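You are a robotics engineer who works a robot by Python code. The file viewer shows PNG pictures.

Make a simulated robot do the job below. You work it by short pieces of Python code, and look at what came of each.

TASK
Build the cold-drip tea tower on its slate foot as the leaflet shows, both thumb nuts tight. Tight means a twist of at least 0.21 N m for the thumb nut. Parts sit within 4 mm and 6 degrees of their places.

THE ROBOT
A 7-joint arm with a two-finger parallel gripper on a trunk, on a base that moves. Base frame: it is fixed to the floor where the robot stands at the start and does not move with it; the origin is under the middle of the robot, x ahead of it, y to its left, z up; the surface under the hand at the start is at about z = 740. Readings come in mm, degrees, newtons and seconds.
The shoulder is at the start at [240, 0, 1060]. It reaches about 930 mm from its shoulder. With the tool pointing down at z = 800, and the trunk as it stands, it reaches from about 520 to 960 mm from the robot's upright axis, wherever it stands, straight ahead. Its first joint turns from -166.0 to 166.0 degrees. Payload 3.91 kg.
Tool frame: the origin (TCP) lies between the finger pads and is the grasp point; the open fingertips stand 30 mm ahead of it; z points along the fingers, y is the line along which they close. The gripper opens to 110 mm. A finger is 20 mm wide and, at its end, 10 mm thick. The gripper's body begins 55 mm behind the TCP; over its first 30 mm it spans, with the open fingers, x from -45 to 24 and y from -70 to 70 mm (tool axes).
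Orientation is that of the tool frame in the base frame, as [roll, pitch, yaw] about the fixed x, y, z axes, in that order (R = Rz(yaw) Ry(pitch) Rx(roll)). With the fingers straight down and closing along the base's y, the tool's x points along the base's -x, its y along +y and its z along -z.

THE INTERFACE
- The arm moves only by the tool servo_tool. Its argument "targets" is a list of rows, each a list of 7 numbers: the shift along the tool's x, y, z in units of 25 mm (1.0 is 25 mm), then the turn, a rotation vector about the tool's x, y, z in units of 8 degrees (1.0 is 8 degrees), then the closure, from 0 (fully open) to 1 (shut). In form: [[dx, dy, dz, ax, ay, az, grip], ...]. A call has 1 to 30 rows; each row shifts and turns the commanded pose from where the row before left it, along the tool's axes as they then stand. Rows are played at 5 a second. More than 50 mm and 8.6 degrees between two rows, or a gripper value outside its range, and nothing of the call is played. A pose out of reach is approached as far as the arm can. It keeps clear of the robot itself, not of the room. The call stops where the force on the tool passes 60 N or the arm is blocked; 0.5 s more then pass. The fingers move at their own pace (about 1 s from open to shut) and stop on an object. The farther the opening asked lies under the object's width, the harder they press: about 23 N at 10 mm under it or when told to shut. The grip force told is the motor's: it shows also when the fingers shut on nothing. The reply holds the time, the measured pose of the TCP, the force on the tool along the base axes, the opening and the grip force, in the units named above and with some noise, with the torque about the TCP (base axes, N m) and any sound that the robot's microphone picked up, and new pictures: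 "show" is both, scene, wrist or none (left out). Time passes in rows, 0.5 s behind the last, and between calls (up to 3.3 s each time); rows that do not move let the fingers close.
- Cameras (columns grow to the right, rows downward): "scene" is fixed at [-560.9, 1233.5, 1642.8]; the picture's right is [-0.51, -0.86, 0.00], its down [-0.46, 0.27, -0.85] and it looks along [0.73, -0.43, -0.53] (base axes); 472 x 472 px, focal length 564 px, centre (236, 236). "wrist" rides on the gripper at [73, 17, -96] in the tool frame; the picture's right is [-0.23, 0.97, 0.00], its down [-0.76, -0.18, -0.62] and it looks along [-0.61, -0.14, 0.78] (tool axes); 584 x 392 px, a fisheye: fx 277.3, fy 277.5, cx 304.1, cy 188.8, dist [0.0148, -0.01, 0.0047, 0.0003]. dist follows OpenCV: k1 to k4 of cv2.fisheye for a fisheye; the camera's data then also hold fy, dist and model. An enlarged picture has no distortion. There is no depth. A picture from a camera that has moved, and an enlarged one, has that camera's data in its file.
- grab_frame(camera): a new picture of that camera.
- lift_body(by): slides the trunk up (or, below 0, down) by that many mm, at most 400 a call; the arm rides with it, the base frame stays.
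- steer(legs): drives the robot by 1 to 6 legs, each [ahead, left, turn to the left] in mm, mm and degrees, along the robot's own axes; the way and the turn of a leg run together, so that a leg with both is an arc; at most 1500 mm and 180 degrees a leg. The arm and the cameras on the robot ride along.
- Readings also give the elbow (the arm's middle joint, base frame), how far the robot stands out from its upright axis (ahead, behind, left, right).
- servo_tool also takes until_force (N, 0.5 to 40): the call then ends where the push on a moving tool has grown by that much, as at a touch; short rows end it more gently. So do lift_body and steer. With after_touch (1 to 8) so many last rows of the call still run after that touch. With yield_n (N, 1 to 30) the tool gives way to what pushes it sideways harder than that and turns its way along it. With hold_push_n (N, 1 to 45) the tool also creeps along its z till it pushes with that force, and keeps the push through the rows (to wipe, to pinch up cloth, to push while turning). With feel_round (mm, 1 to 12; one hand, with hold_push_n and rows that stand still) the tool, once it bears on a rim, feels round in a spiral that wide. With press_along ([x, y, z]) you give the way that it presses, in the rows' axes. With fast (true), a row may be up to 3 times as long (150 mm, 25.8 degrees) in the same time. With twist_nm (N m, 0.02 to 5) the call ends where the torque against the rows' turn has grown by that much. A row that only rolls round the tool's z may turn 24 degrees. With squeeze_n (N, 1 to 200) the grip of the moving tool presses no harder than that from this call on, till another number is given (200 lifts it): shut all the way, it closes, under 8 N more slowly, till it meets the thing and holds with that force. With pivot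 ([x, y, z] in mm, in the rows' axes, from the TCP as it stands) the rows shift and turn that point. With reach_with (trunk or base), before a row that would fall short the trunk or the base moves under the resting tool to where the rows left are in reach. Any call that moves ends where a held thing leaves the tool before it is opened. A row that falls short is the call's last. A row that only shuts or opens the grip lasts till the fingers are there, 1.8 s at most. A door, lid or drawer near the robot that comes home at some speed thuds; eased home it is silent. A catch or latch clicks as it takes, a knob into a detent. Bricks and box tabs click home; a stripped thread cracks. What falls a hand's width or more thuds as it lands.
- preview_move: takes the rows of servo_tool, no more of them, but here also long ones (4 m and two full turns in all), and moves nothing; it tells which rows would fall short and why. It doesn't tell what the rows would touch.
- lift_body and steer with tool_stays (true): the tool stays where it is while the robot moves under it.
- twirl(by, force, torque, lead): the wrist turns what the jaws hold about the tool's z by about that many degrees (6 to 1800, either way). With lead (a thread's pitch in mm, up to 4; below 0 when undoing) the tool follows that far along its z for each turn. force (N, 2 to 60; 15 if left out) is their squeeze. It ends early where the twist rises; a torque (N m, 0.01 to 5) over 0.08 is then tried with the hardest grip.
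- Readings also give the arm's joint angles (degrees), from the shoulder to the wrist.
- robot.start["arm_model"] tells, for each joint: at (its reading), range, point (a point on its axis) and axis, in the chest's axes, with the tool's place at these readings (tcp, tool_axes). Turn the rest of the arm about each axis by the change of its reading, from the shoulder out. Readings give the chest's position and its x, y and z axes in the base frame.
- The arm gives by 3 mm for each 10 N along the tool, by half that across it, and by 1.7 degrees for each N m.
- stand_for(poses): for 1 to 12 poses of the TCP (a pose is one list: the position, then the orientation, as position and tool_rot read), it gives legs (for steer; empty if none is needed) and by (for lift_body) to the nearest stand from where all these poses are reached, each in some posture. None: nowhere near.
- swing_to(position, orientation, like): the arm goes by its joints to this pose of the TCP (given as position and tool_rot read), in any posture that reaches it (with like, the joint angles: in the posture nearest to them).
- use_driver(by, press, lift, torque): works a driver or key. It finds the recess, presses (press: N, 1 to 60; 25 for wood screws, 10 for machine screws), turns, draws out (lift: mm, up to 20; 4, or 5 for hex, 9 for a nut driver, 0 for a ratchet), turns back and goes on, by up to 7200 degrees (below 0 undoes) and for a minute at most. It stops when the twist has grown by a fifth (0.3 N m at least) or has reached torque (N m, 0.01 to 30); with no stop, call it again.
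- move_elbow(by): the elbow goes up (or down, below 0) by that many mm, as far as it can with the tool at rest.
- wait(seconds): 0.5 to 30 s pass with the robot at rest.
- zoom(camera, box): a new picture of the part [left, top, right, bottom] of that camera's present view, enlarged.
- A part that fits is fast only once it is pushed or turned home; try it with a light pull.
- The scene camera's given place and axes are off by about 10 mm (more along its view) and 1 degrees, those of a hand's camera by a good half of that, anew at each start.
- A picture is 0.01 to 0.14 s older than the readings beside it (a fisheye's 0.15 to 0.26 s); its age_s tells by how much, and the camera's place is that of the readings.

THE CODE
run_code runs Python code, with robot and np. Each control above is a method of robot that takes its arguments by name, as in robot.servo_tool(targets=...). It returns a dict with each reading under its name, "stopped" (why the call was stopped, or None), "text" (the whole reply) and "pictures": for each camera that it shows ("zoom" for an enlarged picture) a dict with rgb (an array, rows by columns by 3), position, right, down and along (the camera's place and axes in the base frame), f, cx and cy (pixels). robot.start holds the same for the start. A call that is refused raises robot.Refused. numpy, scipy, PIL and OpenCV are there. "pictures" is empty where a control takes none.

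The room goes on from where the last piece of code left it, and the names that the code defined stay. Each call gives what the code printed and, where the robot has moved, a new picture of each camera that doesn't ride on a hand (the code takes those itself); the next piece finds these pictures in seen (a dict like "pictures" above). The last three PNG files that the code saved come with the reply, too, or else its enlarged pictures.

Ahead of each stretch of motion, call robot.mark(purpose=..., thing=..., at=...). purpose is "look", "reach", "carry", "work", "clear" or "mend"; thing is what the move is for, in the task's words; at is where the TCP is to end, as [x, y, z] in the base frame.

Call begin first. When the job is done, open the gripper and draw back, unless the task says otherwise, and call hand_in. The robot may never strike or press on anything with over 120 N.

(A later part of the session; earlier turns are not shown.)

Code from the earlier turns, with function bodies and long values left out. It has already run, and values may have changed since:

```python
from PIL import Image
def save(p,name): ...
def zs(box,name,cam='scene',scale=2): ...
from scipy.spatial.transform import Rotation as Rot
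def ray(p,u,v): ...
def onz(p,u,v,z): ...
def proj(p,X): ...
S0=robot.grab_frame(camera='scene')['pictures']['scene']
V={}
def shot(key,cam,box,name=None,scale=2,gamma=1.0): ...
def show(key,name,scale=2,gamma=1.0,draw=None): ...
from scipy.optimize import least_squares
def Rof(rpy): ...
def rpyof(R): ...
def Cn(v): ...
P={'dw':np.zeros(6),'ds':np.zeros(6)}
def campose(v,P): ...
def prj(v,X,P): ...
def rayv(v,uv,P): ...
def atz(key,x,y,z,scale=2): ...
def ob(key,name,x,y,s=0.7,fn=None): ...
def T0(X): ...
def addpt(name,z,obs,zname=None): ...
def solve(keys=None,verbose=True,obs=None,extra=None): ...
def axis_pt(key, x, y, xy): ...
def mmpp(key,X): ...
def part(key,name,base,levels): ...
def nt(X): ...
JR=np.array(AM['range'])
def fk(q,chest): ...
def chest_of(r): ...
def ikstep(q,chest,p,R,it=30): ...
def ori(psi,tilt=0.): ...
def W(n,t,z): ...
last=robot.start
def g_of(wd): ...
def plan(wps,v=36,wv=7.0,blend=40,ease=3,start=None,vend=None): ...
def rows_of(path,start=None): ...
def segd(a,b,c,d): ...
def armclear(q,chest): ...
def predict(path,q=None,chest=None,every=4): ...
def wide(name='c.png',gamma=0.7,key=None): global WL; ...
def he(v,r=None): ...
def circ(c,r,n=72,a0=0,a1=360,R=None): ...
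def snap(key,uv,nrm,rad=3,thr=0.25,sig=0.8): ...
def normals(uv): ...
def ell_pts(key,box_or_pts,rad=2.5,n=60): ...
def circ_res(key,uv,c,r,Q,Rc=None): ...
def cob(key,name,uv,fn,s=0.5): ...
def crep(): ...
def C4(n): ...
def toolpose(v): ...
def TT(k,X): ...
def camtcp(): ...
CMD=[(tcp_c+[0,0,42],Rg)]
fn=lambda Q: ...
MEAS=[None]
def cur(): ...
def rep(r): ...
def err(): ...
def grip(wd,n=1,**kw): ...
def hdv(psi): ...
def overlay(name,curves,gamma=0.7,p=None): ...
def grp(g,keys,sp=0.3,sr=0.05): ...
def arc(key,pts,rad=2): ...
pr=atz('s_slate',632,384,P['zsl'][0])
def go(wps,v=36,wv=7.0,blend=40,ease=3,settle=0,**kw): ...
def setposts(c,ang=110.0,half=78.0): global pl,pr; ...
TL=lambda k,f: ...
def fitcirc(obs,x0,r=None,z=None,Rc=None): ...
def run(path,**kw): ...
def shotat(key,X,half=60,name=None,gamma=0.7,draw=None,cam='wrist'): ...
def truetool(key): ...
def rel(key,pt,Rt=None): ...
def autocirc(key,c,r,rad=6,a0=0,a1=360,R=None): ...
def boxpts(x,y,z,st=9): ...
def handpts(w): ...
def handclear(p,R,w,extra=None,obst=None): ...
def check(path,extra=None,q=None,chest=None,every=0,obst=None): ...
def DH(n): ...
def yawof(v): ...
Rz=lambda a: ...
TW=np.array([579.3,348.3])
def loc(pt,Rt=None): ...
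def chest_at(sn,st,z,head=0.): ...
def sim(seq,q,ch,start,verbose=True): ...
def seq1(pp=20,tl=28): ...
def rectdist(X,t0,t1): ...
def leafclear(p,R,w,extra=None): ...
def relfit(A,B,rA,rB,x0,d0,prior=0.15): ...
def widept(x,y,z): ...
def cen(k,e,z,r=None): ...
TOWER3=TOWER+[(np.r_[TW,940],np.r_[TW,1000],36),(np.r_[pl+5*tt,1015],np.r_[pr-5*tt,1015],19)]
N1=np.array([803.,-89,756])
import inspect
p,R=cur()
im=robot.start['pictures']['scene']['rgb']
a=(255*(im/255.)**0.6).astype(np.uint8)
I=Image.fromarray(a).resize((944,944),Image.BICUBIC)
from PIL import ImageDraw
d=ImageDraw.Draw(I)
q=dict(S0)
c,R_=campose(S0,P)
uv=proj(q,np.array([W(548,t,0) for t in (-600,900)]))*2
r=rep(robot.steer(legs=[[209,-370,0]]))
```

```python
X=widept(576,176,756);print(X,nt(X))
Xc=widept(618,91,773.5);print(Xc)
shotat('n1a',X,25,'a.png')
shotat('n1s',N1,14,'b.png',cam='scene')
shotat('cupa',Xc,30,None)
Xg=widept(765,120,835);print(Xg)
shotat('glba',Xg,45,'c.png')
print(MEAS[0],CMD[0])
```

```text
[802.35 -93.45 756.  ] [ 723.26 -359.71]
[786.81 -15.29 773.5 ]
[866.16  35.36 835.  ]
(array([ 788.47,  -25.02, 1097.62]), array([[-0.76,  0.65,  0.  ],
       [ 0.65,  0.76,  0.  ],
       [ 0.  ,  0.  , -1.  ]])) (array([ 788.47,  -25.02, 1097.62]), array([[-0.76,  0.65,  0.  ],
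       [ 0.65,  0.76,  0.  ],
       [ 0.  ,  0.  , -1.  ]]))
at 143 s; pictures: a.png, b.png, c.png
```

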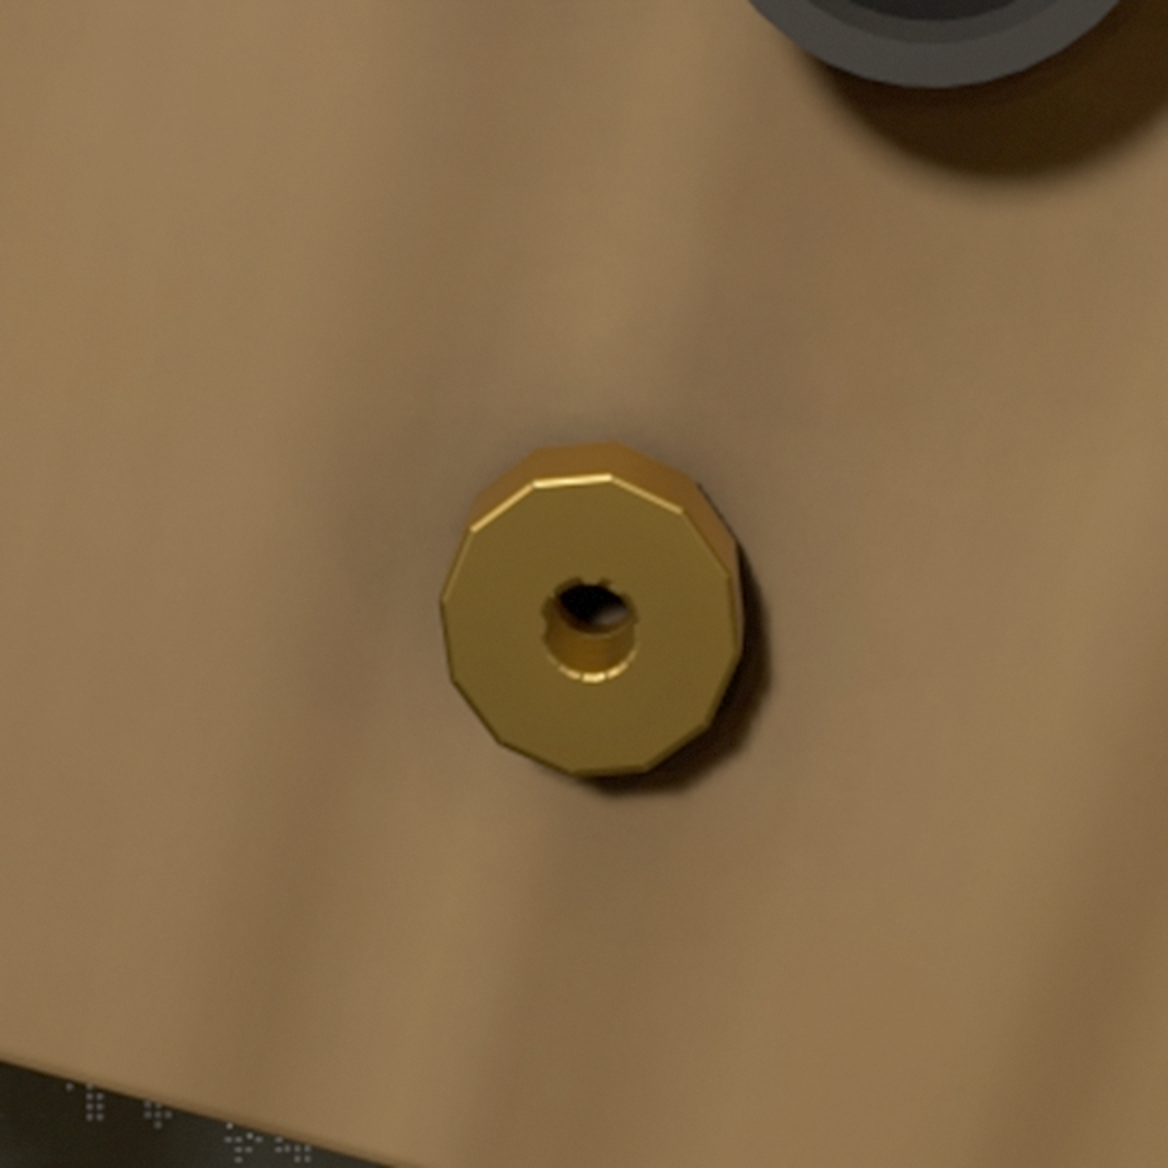

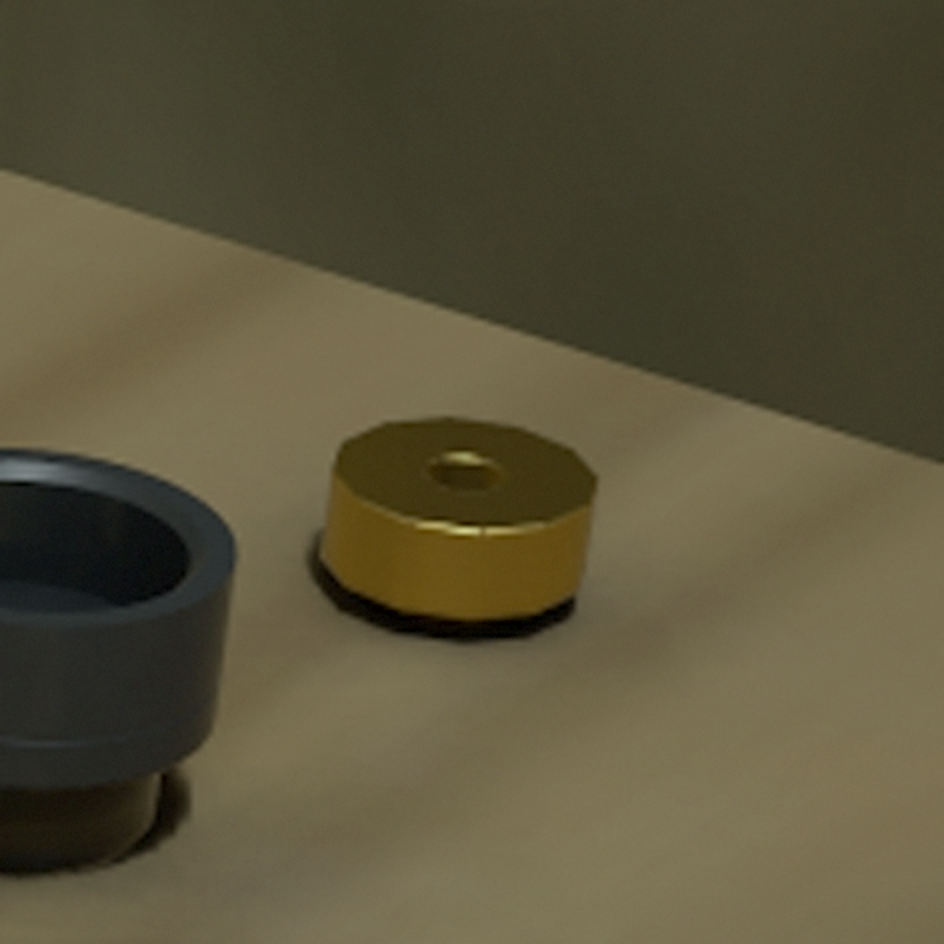

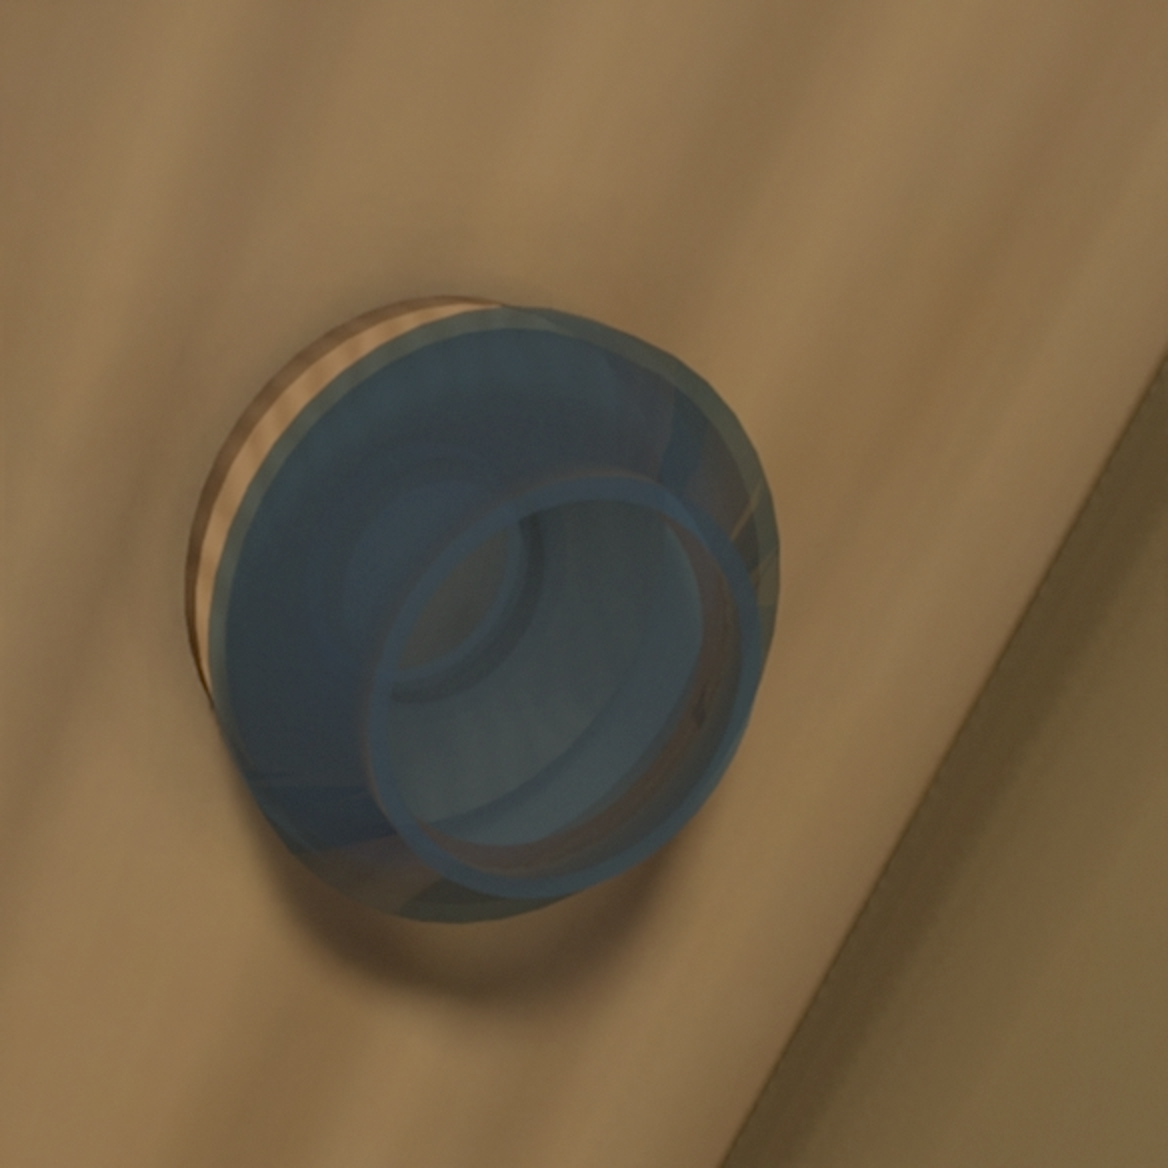

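```python
def polyfit(key,vs,z,zfree=False,r0=15.):
    X=np.array([atz(key,x,y,z) for x,y in vs]);
    c=X[:,:2].mean(0) if len(vs)==12 else None
    def res(x):
        d=X[:,:2]-x[:2];a=np.arctan2(d[:,1],d[:,0]);k=np.round((a-x[3])/(np.pi/6));aa=x[3]+k*np.pi/6
        return (d-x[2]*np.c_[np.cos(aa),np.sin(aa)]).ravel()
    A=np.c_[2*X[:,:2],np.ones(len(X))];s=np.linalg.lstsq(A,(X[:,:2]**2).sum(1),rcond=None)[0];c=s[:2]
    d=X[:,:2]-c;a0=np.angle(np.exp(12j*np.arctan2(d[:,1],d[:,0])).mean())/12
    s=least_squares(res,[c[0],c[1],r0,a0]);print('centre',s.x[:2],'R %.2f'%s.x[2],'flat normals at %.1f mod 30'%((np.degrees(s.x[3])+15)%30),'rms %.2f'%np.sqrt(np.mean(s.fun**2)))
    return s.x
vs=[(533,483),(610,476),(682,511),(729,573),(738,654),(708,725),(648,769),(572,773),(499,742),(452,680),(442,603),(471,531)]
x=polyfit('n1a',vs,756)
# scene: top centre, side heights
for nm,(u,v) in dict(top=(466,474)).items(): print(nm,axis_pt('n1s',u,v,x[:2]))
print(mmpp('n1s',np.r_[x[:2],750]))
c,d=rayv(V['n1s'],[233,237],P);print(d, np.degrees(np.arcsin(-d[0,2])))
```

```text
centre [803.36 -95.45] R 14.65 flat normals at 11.1 mod 30 rms 0.10
top (np.float64(753.6284258845479), array(4.95))
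0.11316845043044656
[[ 0.65 -0.63 -0.42]] 24.950171680395695
at 143 s; pictures: none, as the robot has not moved
```

```python
N1=np.r_[x[:2],755.]
CUP=np.r_[Xc[:2],773.5];GLB=np.array([872.,35,835])
OBST=list(TOWER3)+[(np.r_[CUP[:2],740],np.r_[CUP[:2],755],26),(np.r_[GLB[:2],760],np.r_[GLB[:2],805],42)]
q=np.array(last['joint angles']);ch=chest_of(last)
for ps in(-18.9,-48.9):
  for ps2 in (20,50,80):
    print(ps,ps2)
    sim([('nut1',[(np.r_[N1[:2],900],ori(ps)),(np.r_[N1[:2],774],ori(ps))]),('postR',[(np.r_[N1[:2],830],ori(ps)),(W(670,-60,1095),ori(ps2)),(np.r_[pr,1095],ori(ps2)),(np.r_[pr,1055],ori(ps2))])],q,ch,cur())
print(JR)
```

```text
-18.9 20
nut1       q [  72.   78. -109.  113. -109.   78. -116.] elbow [ 393. -480.] 1066 minclear 90 err 0.000 lim j6 17
postR      q [ 16. 106. -78. 131. -70.  88. -84.] elbow [ 669. -308.] 1258 minclear 94 err 0.000 lim j4 9
-18.9 50
nut1       q [  72.   78. -109.  113. -109.   78. -116.] elbow [ 393. -480.] 1066 minclear 90 err 0.000 lim j6 17
postR      q [  16.  106.  -77.  131.  -70.   89. -114.] elbow [ 670. -308.] 1255 minclear 94 err 0.000 lim j4 9
-18.9 80
nut1       q [  72.   78. -109.  113. -109.   78. -116.] elbow [ 393. -480.] 1066 minclear 90 err 0.000 lim j6 17
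postR      q [  16.  105.  -77.  131.  -70.   89. -144.] elbow [ 671. -308.] 1251 minclear 94 err 0.000 lim j4 9
-48.9 20
nut1       q [  71.   80. -110.  113. -108.   76.  -86.] elbow [ 396. -482.] 1075 minclear 90 err 0.000 lim j6 17
postR      q [ 16. 107. -78. 131. -69.  87. -84.] elbow [ 667. -308.] 1264 minclear 94 err 0.000 lim j4 9
-48.9 50
nut1       q [  71.   80. -110.  113. -108.   76.  -86.] elbow [ 396. -482.] 1075 minclear 90 err 0.000 lim j6 17
postR      q [  16.  106.  -78.  131.  -70.   88. -114.] elbow [ 668. -308.] 1260 minclear 94 err 0.000 lim j4 9
-48.9 80
nut1       q [  71.   80. -110.  113. -108.   76.  -86.] elbow [ 396. -482.] 1075 minclear 90 err 0.000 lim j6 17
postR      q [  16.  105.  -77.  131.  -70.   89. -144.] elbow [ 670. -308.] 1254 minclear 94 err 0.000 lim j4 8
[[-164.  164.]
 [ -66.  124.]
 [-147.  147.]
 [   2.  147.]
 [-164.  164.]
 [-115.  115.]
 [-172.  172.]]
at 143 s; pictures: none, as the robot has not moved
```

```python
robot.mark(purpose='reach',thing='first thumb nut',at=[803.,-95.,774.])
Rn=ori(-18.9)
path=plan([(np.r_[N1[:2],900],Rn,50),(np.r_[N1[:2],815],Rn,50)],v=36,blend=40)
check(path)
r=run(path+[path[-1]]*2)
wide()
shotat('n1b',N1,36,'a.png')
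shotat('n1s',N1+[0,6,15],24,'b.png',cam='scene')
```

```text
rows 12 hand clear [223 209 186 159 135 114  97  83  66  44  33  30]
min clear 117
t 145.9 stop None pos [805.3, -95.6, 815.0] rot [-179.8, -0.1, 161.0] F [-0.6, 0.1, 0.9] T [-0.01, 0.04, 0.01] w 49.5 gf 0.1
  q [71.7, 81.8, -105.3, 115.8, -104.2, 80.3, -115.4] elbow [ 394. -484.] 1091.3 chest z 1151.1 clear 115 ['mean force: [-0.29, 0.27, 0.17]', "joints allow a turn about the tool's z of: [300.0, -60.0]"]
  tcp [803.51 -94.87 815.25] nt [ 723.87 -361.44] meas-cmd [0.15 0.58 0.25] [-0.14  0.13 -0.12]
at 146 s; pictures: scene, c.png, a.png, b.png
```

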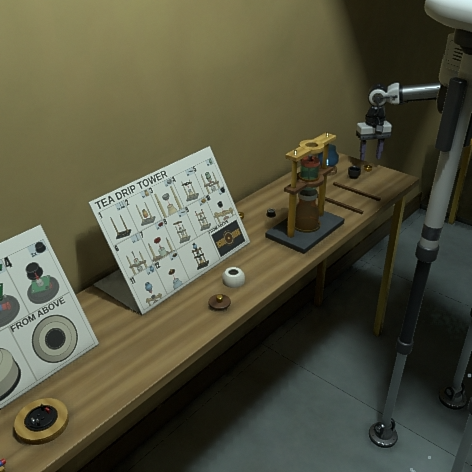

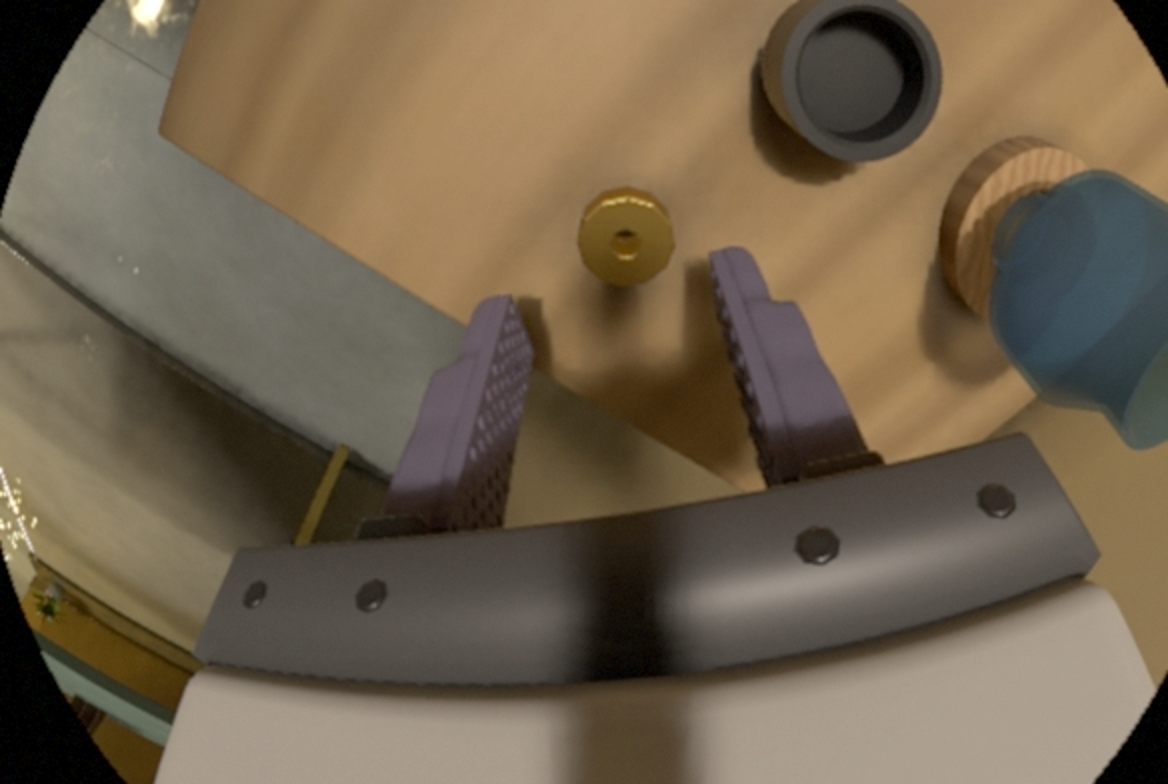

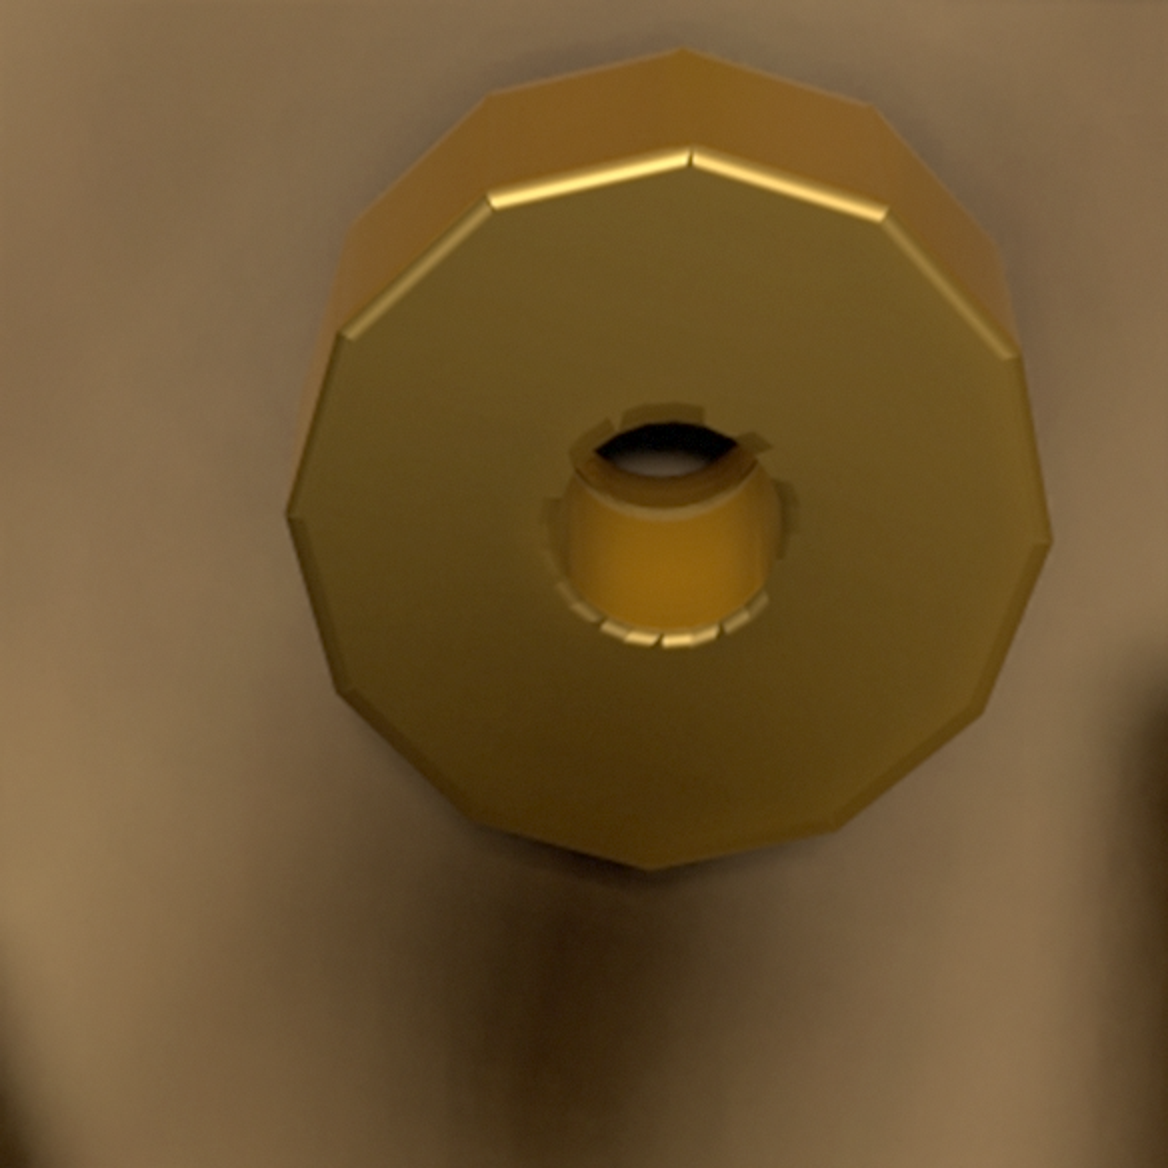

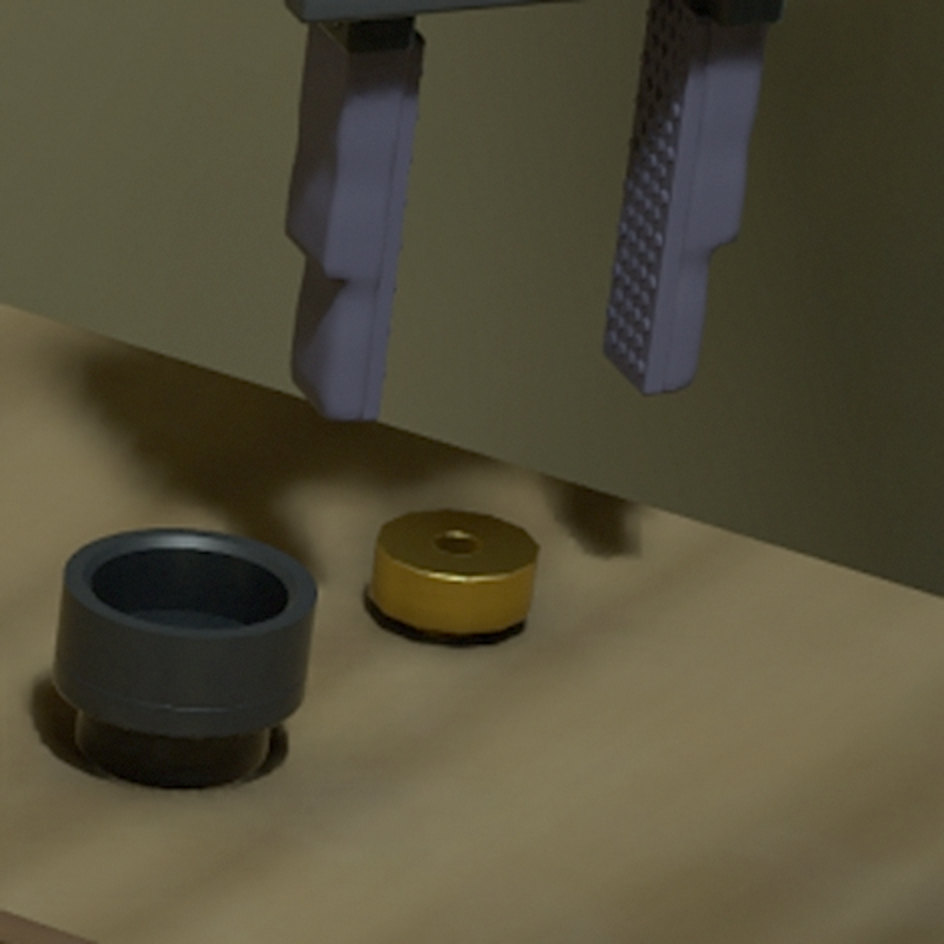

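```python
vs2=[(691,146),(888,206),(1022,352),(1053,541),(984,713),(838,830),(651,870),(473,820),(337,692),(286,516),(338,330),(487,194)]
for z in (752,754,756,758):
    print(z);polyfit('n1a',vs,z);x2=polyfit('n1b',vs2,z)
x2=polyfit('n1b',vs2,755)
# lower edge of the flats
for a,b in (((691,146),(685,48)),((487,194),(489,96)),((888,206),(872,104))):
    X=atz('n1b',*a,755);print(axis_pt('n1b',*b,X[:2]))
print(MEAS[0][0],CMD[0][0])
# bore: far wall points
for uv in ((660,628),(660,522),(660,505),(660,476)):
    c,d=rayv(V['n1b'],[uv[0]/2,uv[1]/2],P);d=d[0];h=d[:2]/np.linalg.norm(d[:2])
    for rr in (4.2,):
        t=((x2[:2]+rr*h-c[:2])@h)/(d[:2]@h);print(uv,(c+t*d)[2])
print(np.linalg.norm(atz('n1b',566,520,755)-atz('n1b',780,525,755)))
```

```text
752
centre [803.91 -96.63] R 14.79 flat normals at 11.1 mod 30 rms 0.11
centre [803.63 -91.41] R 15.26 flat normals at 10.9 mod 30 rms 0.04
754
centre [803.63 -96.04] R 14.72 flat normals at 11.1 mod 30 rms 0.10
centre [802.83 -90.97] R 15.06 flat normals at 10.9 mod 30 rms 0.04
756
centre [803.36 -95.45] R 14.65 flat normals at 11.1 mod 30 rms 0.10
centre [802.02 -90.53] R 14.87 flat normals at 10.9 mod 30 rms 0.04
758
centre [803.09 -94.86] R 14.58 flat normals at 11.1 mod 30 rms 0.10
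centre [801.22 -90.09] R 14.67 flat normals at 10.9 mod 30 rms 0.04
centre [802.42 -90.75] R 14.97 flat normals at 10.9 mod 30 rms 0.04
(np.float64(744.3806064441492), array(0.02))
(np.float64(744.5811628046621), array(-0.07))
(np.float64(744.1943878112925), array(0.03))
[803.51 -94.87 815.25] [803.36 -95.45 815.  ]
(660, 628) 755.0209574937039
(660, 522) 745.2196804036579
(660, 505) 743.5633570524044
(660, 476) 740.6803964144374
8.327477798986953
at 146 s; pictures: none, as the robot has not moved
```

```python
N1=np.r_[x2[:2]+[0.1,-0.05],755.2]
pt,Rt=loc(np.r_[N1[:2],773.6],ori(-19.1))
r=go([(pt+[0,0,22],Rt,46)],v=14,ease=1.5)
r=go([(pt,Rt,44)],v=6,ease=1,settle=2,until_force=4)
wide()
shotat('n1c',N1,46,'a.png')
shotat('n1s',N1+[0,0,5],18,'b.png',cam='scene')
```

```text
t 147.2 stop None pos [803.4, -89.4, 795.0] rot [-179.8, -0.1, 161.0] F [-0.1, -0.6, -0.6] T [-0.04, -0.01, -0.01] w 46.7 gf 0.1
  q [71.0, 80.5, -107.4, 115.0, -106.3, 78.9, -114.8] elbow [ 398. -484.] 1080.4 chest z 1151.1 clear 99 ["joints allow a turn about the tool's z of: [310.0, -60.0]"]
  tcp [802.15 -90.51 796.52] nt [ 724.07 -356.88] meas-cmd [-0.23  0.86  1.18] [-0.23  0.17 -0.06]
t 148.8 stop None pos [803.6, -90.0, 774.7] rot [179.6, 0.0, 161.0] F [0.2, -0.2, -0.9] T [-0.02, 0.02, -0.01] w 44.3 gf 0.1
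  q [70.9, 79.0, -109.5, 113.4, -108.1, 76.8, -115.4] elbow [ 396. -479.] 1070.2 chest z 1151.1 clear 87 ['mean force: [-0.22, 0.04, 0.17]', "joints allow a turn about the tool's z of: [310.0, -60.0]"]
  tcp [804.27 -91.37 774.5 ] nt [ 725.77 -358.4 ] meas-cmd [1.89 0.   1.15] [ 0.15  0.04 -0.05]
at 149 s; pictures: scene, c.png, a.png, b.png
```

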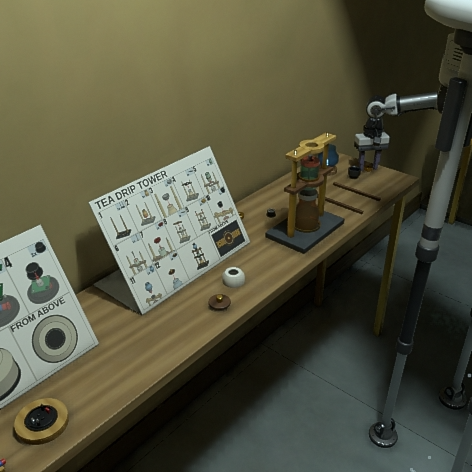

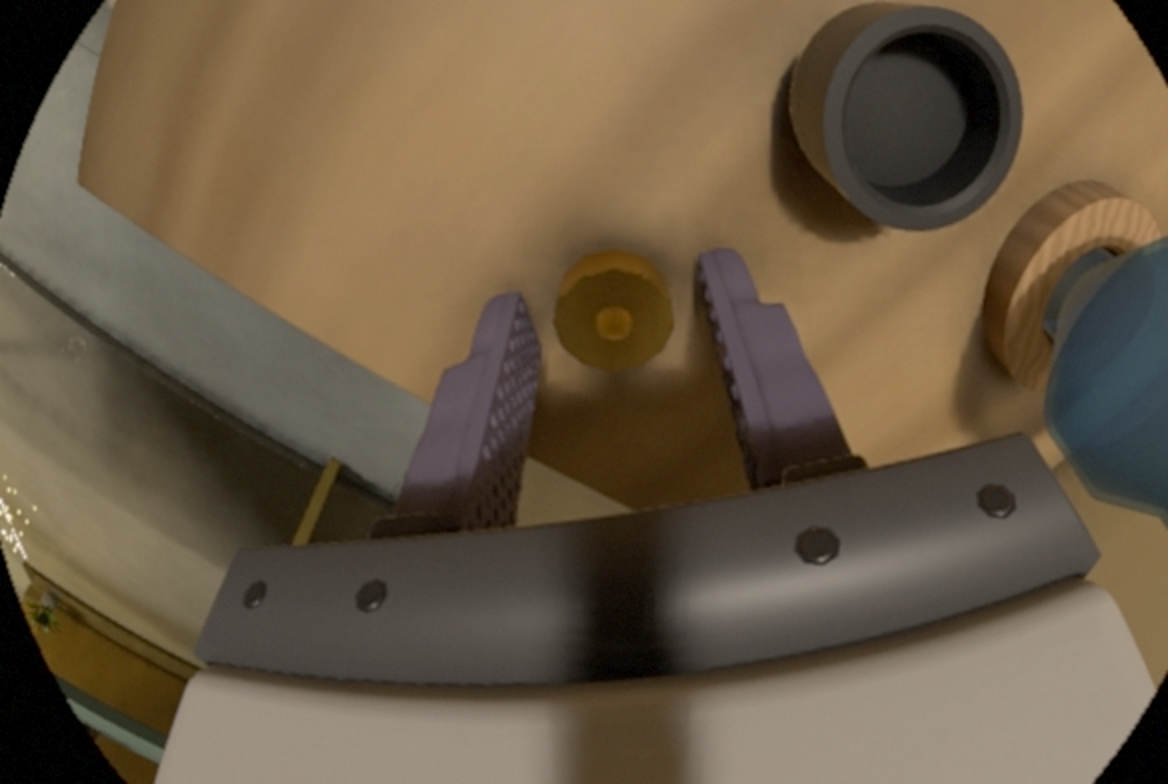

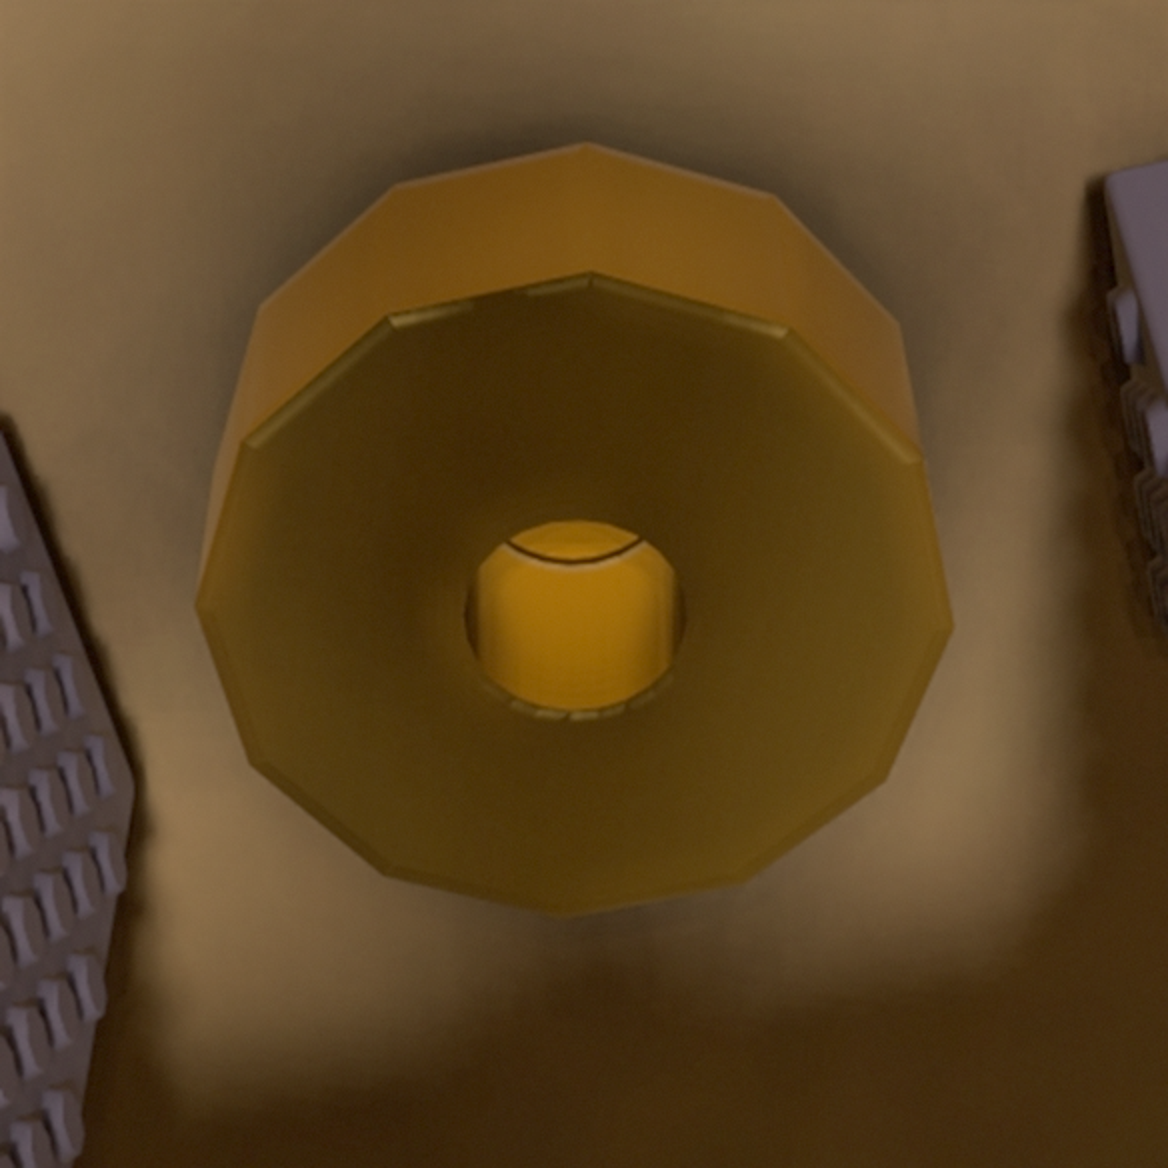

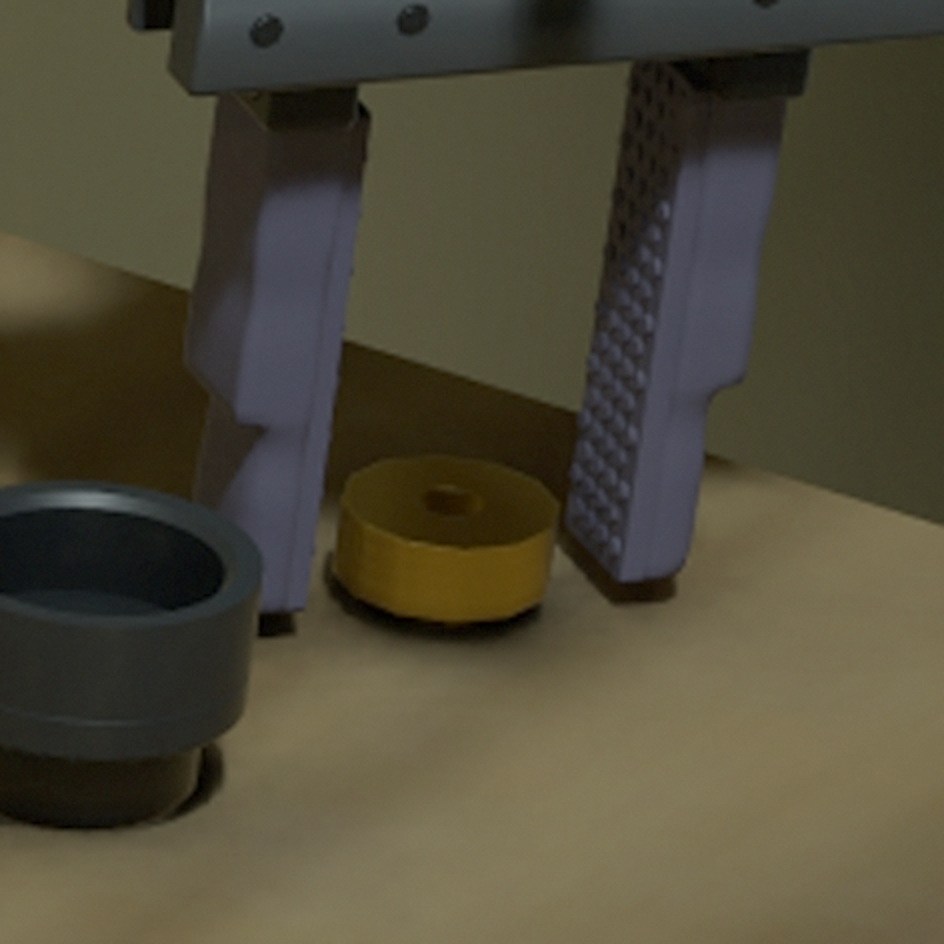

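```python
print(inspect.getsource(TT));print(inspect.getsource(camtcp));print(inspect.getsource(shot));print(P)
def nutfit(key,vs,z0,R0=15.0):
    uv=np.array(vs)/2.
    X=np.array([atz(key,x,y,z0) for x,y in vs]);A=np.c_[2*X[:,:2],np.ones(len(X))];c=np.linalg.lstsq(A,(X[:,:2]**2).sum(1),rcond=None)[0][:2]
    a=np.arctan2(X[:,1]-c[1],X[:,0]-c[0]);a0=np.angle(np.exp(12j*a).mean())/12;k=np.round((a-a0)/(np.pi/6))
    def res(x):
        aa=x[3]+k*np.pi/6;Y=np.c_[R0*np.cos(aa),R0*np.sin(aa),0*aa]
        if len(x)>4: Y=Y@Rot.from_rotvec([x[4],x[5],0]).as_matrix().T
        return (prj(V[key],x[:3]+Y,P)-uv).ravel()
    s=least_squares(res,[c[0],c[1],z0,a0]);s2=least_squares(res,np.r_[s.x,0,0])
    print('nut',s.x[:3],'flats %.1f'%((np.degrees(s.x[3])+15)%30),'tool',TT(key,s.x[:3]),'rms %.2f'%np.sqrt(np.mean(s.fun**2)),'| tilt',np.degrees(s2.x[4:]),'rms %.2f'%np.sqrt(np.mean(s2.fun**2)))
    return s.x
vs3=[(591,272),(790,326),(922,459),(955,627),(888,782),(747,883),(567,915),(388,877),(250,768),(196,606),(243,441),(386,314)]
nutfit('n1b',vs2,755);x3=nutfit('n1c',vs3,755)
shotat('fng',np.r_[N1[:2],752],75,'a.png')
```

```text
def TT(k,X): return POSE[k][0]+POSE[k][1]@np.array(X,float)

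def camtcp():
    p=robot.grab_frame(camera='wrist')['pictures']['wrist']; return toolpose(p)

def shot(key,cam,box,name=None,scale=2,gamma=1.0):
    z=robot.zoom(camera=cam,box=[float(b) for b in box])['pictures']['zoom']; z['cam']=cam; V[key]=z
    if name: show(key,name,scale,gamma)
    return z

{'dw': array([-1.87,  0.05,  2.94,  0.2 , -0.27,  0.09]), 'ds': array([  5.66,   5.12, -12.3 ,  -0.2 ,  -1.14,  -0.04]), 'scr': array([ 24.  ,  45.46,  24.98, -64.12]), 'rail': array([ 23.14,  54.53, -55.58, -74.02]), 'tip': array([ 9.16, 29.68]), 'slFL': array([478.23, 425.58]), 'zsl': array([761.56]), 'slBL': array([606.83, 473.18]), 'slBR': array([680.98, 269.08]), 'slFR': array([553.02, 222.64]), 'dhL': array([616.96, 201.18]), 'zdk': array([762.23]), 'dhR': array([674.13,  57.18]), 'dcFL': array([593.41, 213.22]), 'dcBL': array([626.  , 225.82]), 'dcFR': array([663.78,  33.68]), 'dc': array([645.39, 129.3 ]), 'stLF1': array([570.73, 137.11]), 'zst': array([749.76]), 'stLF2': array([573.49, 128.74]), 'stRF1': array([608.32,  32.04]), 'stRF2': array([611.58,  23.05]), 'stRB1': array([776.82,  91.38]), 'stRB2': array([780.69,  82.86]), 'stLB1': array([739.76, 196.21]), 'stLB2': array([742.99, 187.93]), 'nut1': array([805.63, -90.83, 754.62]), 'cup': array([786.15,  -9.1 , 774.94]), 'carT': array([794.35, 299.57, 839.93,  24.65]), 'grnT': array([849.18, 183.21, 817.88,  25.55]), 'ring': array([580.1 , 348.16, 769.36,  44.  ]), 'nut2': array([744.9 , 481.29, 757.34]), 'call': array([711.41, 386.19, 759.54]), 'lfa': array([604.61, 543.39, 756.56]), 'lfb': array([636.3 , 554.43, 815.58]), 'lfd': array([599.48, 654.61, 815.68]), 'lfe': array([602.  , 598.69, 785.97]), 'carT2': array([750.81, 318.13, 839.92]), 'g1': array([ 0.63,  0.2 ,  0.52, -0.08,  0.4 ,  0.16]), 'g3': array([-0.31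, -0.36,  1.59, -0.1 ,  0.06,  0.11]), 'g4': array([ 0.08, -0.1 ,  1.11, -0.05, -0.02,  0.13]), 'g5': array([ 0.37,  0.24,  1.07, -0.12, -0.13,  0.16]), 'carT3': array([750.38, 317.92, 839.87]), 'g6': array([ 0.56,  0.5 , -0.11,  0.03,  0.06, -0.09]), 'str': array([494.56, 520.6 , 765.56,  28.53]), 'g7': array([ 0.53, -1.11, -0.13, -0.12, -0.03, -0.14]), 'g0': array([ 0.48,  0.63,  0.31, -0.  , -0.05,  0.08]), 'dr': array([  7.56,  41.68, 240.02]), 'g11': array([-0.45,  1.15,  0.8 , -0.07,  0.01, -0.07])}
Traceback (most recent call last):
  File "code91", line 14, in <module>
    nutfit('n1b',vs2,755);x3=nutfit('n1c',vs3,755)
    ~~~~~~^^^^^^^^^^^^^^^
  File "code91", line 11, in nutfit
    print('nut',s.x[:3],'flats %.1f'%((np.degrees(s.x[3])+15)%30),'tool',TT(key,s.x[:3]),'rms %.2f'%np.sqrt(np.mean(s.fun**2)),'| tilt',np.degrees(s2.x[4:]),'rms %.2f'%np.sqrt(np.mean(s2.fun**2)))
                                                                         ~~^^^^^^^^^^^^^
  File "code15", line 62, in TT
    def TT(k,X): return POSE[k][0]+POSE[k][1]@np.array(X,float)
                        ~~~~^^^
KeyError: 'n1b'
at 149 s; pictures: none, as the robot has not moved
```

```python
def intool(key,X):
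    p,R=toolpose(V[key]);return (np.array(X)-p)@R
src=inspect.getsource(nutfit).replace('TT(key,s.x[:3])','intool(key,s.x[:3])');exec(src)
nutfit('n1b',vs2,755);x3=nutfit('n1c',vs3,755)
shotat('fng',np.r_[N1[:2],752],75,None)
p_,R_=toolpose(V['fng']);w=last['gripper_width']
dr=[p_+np.array([[-9.5,s*w/2,0],[-9.5,s*w/2,30],[9.5,s*w/2,30],[9.5,s*w/2,0]])@R_.T for s in(-1,1)]
show('fng','a.png',gamma=0.6,draw=[(prj(V['fng'],X_,P)-.5,'cyan') for X_ in dr])
```

```text
nut [802.58 -90.83 754.61] flats 10.9 tool [ 2.11  3.7  60.63] rms 0.49 | tilt [-0.08 -0.5 ] rms 0.41
nut [803.57 -91.68 754.5 ] flats 11.0 tool [ 0.55 -0.62 19.99] rms 0.79 | tilt [ 0.27 -0.42] rms 0.71
at 149 s; pictures: a.png
```

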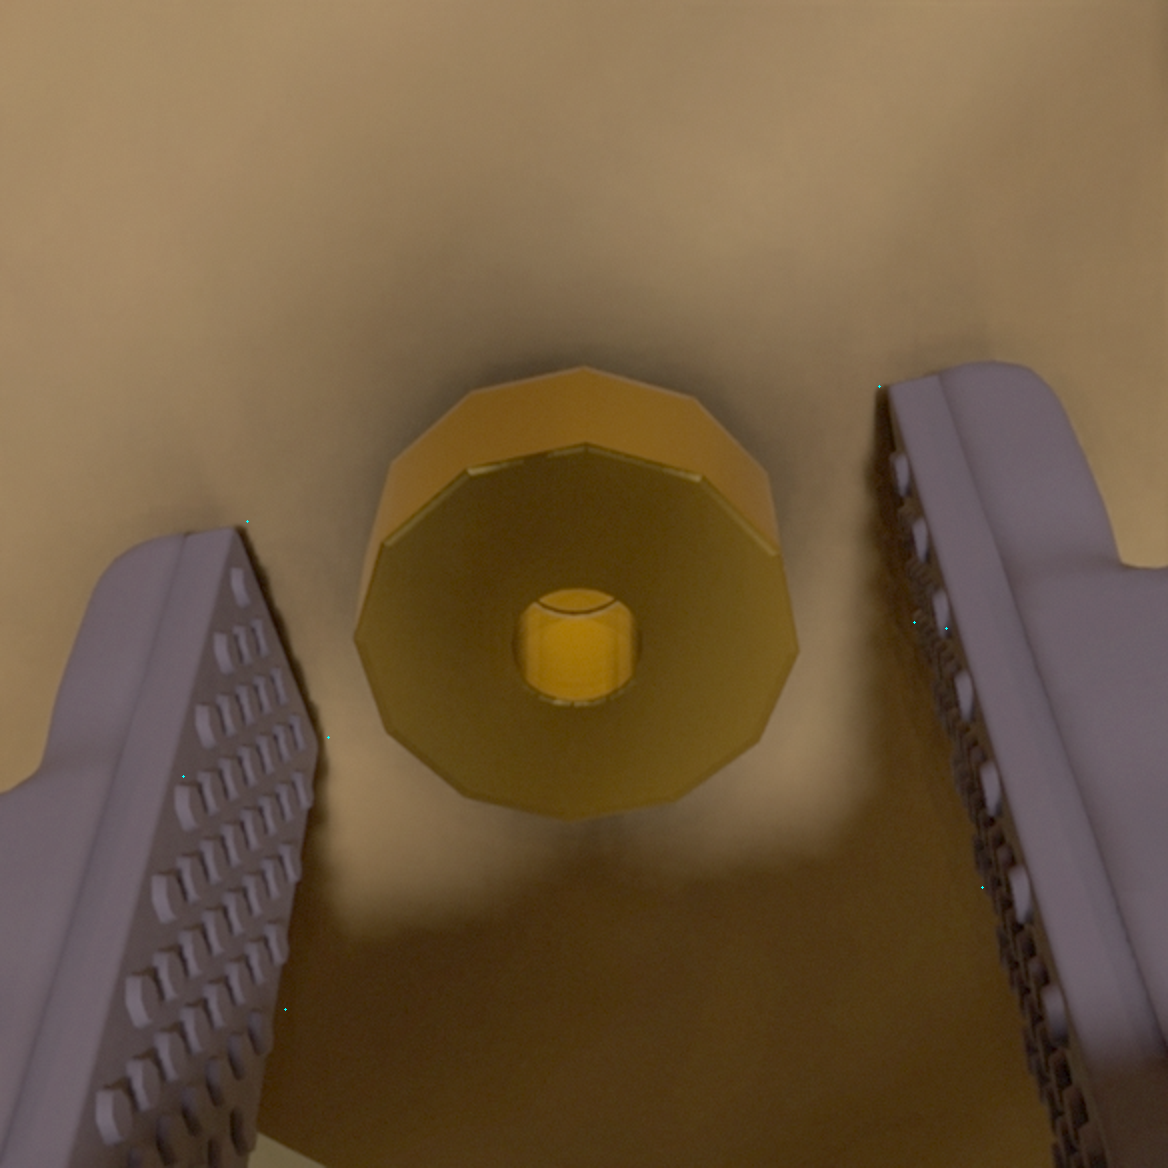

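```python
p,R=cur()
p1=p+R@[0.4,-0.3,0.6]
r=run([(p1,R,g_of(33)),(p1,R,g_of(24)),(p1,R,g_of(16)),(p1,R,g_of(16)),(p1,R,g_of(16))])
wide()
shotat('n1d',N1,46,'a.png')
q=np.array(last['joint angles']);ch=chest_of(last)
path=plan([(p1+[0,0,90],R),(W(670,-60,1095),ori(20)),(np.r_[pr,1090],ori(20)),(np.r_[pr,1082],ori(20))],v=36,blend=45)
check(path,every=3)
```

```text
t 150.6 stop None pos [804.3, -89.1, 773.6] rot [179.6, 0.0, 161.0] F [0.1, 0.4, 0.2] T [0.0, 0.02, 0.02] w 27.8 gf 22.4
  q [70.9, 78.9, -109.6, 113.3, -108.2, 76.7, -115.4] elbow [ 395. -480.] 1068.1 chest z 1151.1 clear 86 ['mean force: [-0.26, -0.18, -0.13]', "joints allow a turn about the tool's z of: [310.0, -60.0]"]
  tcp [803.45 -90.54 773.03] nt [ 725.28 -357.35] meas-cmd [1.54 0.98 0.29] [0.18 0.08 0.01]
rows 20 hand clear [ 26  32  43  60  76  84  97 117 142 167 147 130 121 101  78  55  33  26  23  18]
0 nt [ 723. -358.] 779 q [  71.   79. -109.  114. -108.   77. -115.] elbow [ 394. -480.] 1074 clear 91 err 0.000
3 nt [ 722. -349.] 856 q [  72.   85. -101.  120. -100.   82. -114.] elbow [ 391. -486.] 1113 clear 143 err 0.000
6 nt [ 709. -278.] 925 q [  69.   89.  -93.  130.  -93.   88. -111.] elbow [ 413. -487.] 1146 clear 194 err 0.000
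9 nt [ 694. -196.] 989 q [  60.   94.  -84.  137.  -83.   92. -106.] elbow [ 465. -476.] 1178 clear 203 err 0.000
12 nt [ 680. -115.] 1052 q [  48.   99.  -73.  138.  -71.   94. -101.] elbow [ 535. -444.] 1219 clear 171 err 0.000
15 nt [668. -25.] 1093 q [ 32. 106. -69. 134. -64.  93. -95.] elbow [ 608. -380.] 1261 clear 158 err 0.000
18 nt [663.  53.] 1087 q [ 18. 110. -74. 130. -65.  89. -86.] elbow [ 658. -308.] 1281 clear 140 err 0.000
19 nt [663.  54.] 1082 q [ 17. 109. -74. 130. -65.  89. -86.] elbow [ 659. -308.] 1280 clear 135 err 0.000
min clear 91
at 151 s; pictures: scene, c.png, a.png
```

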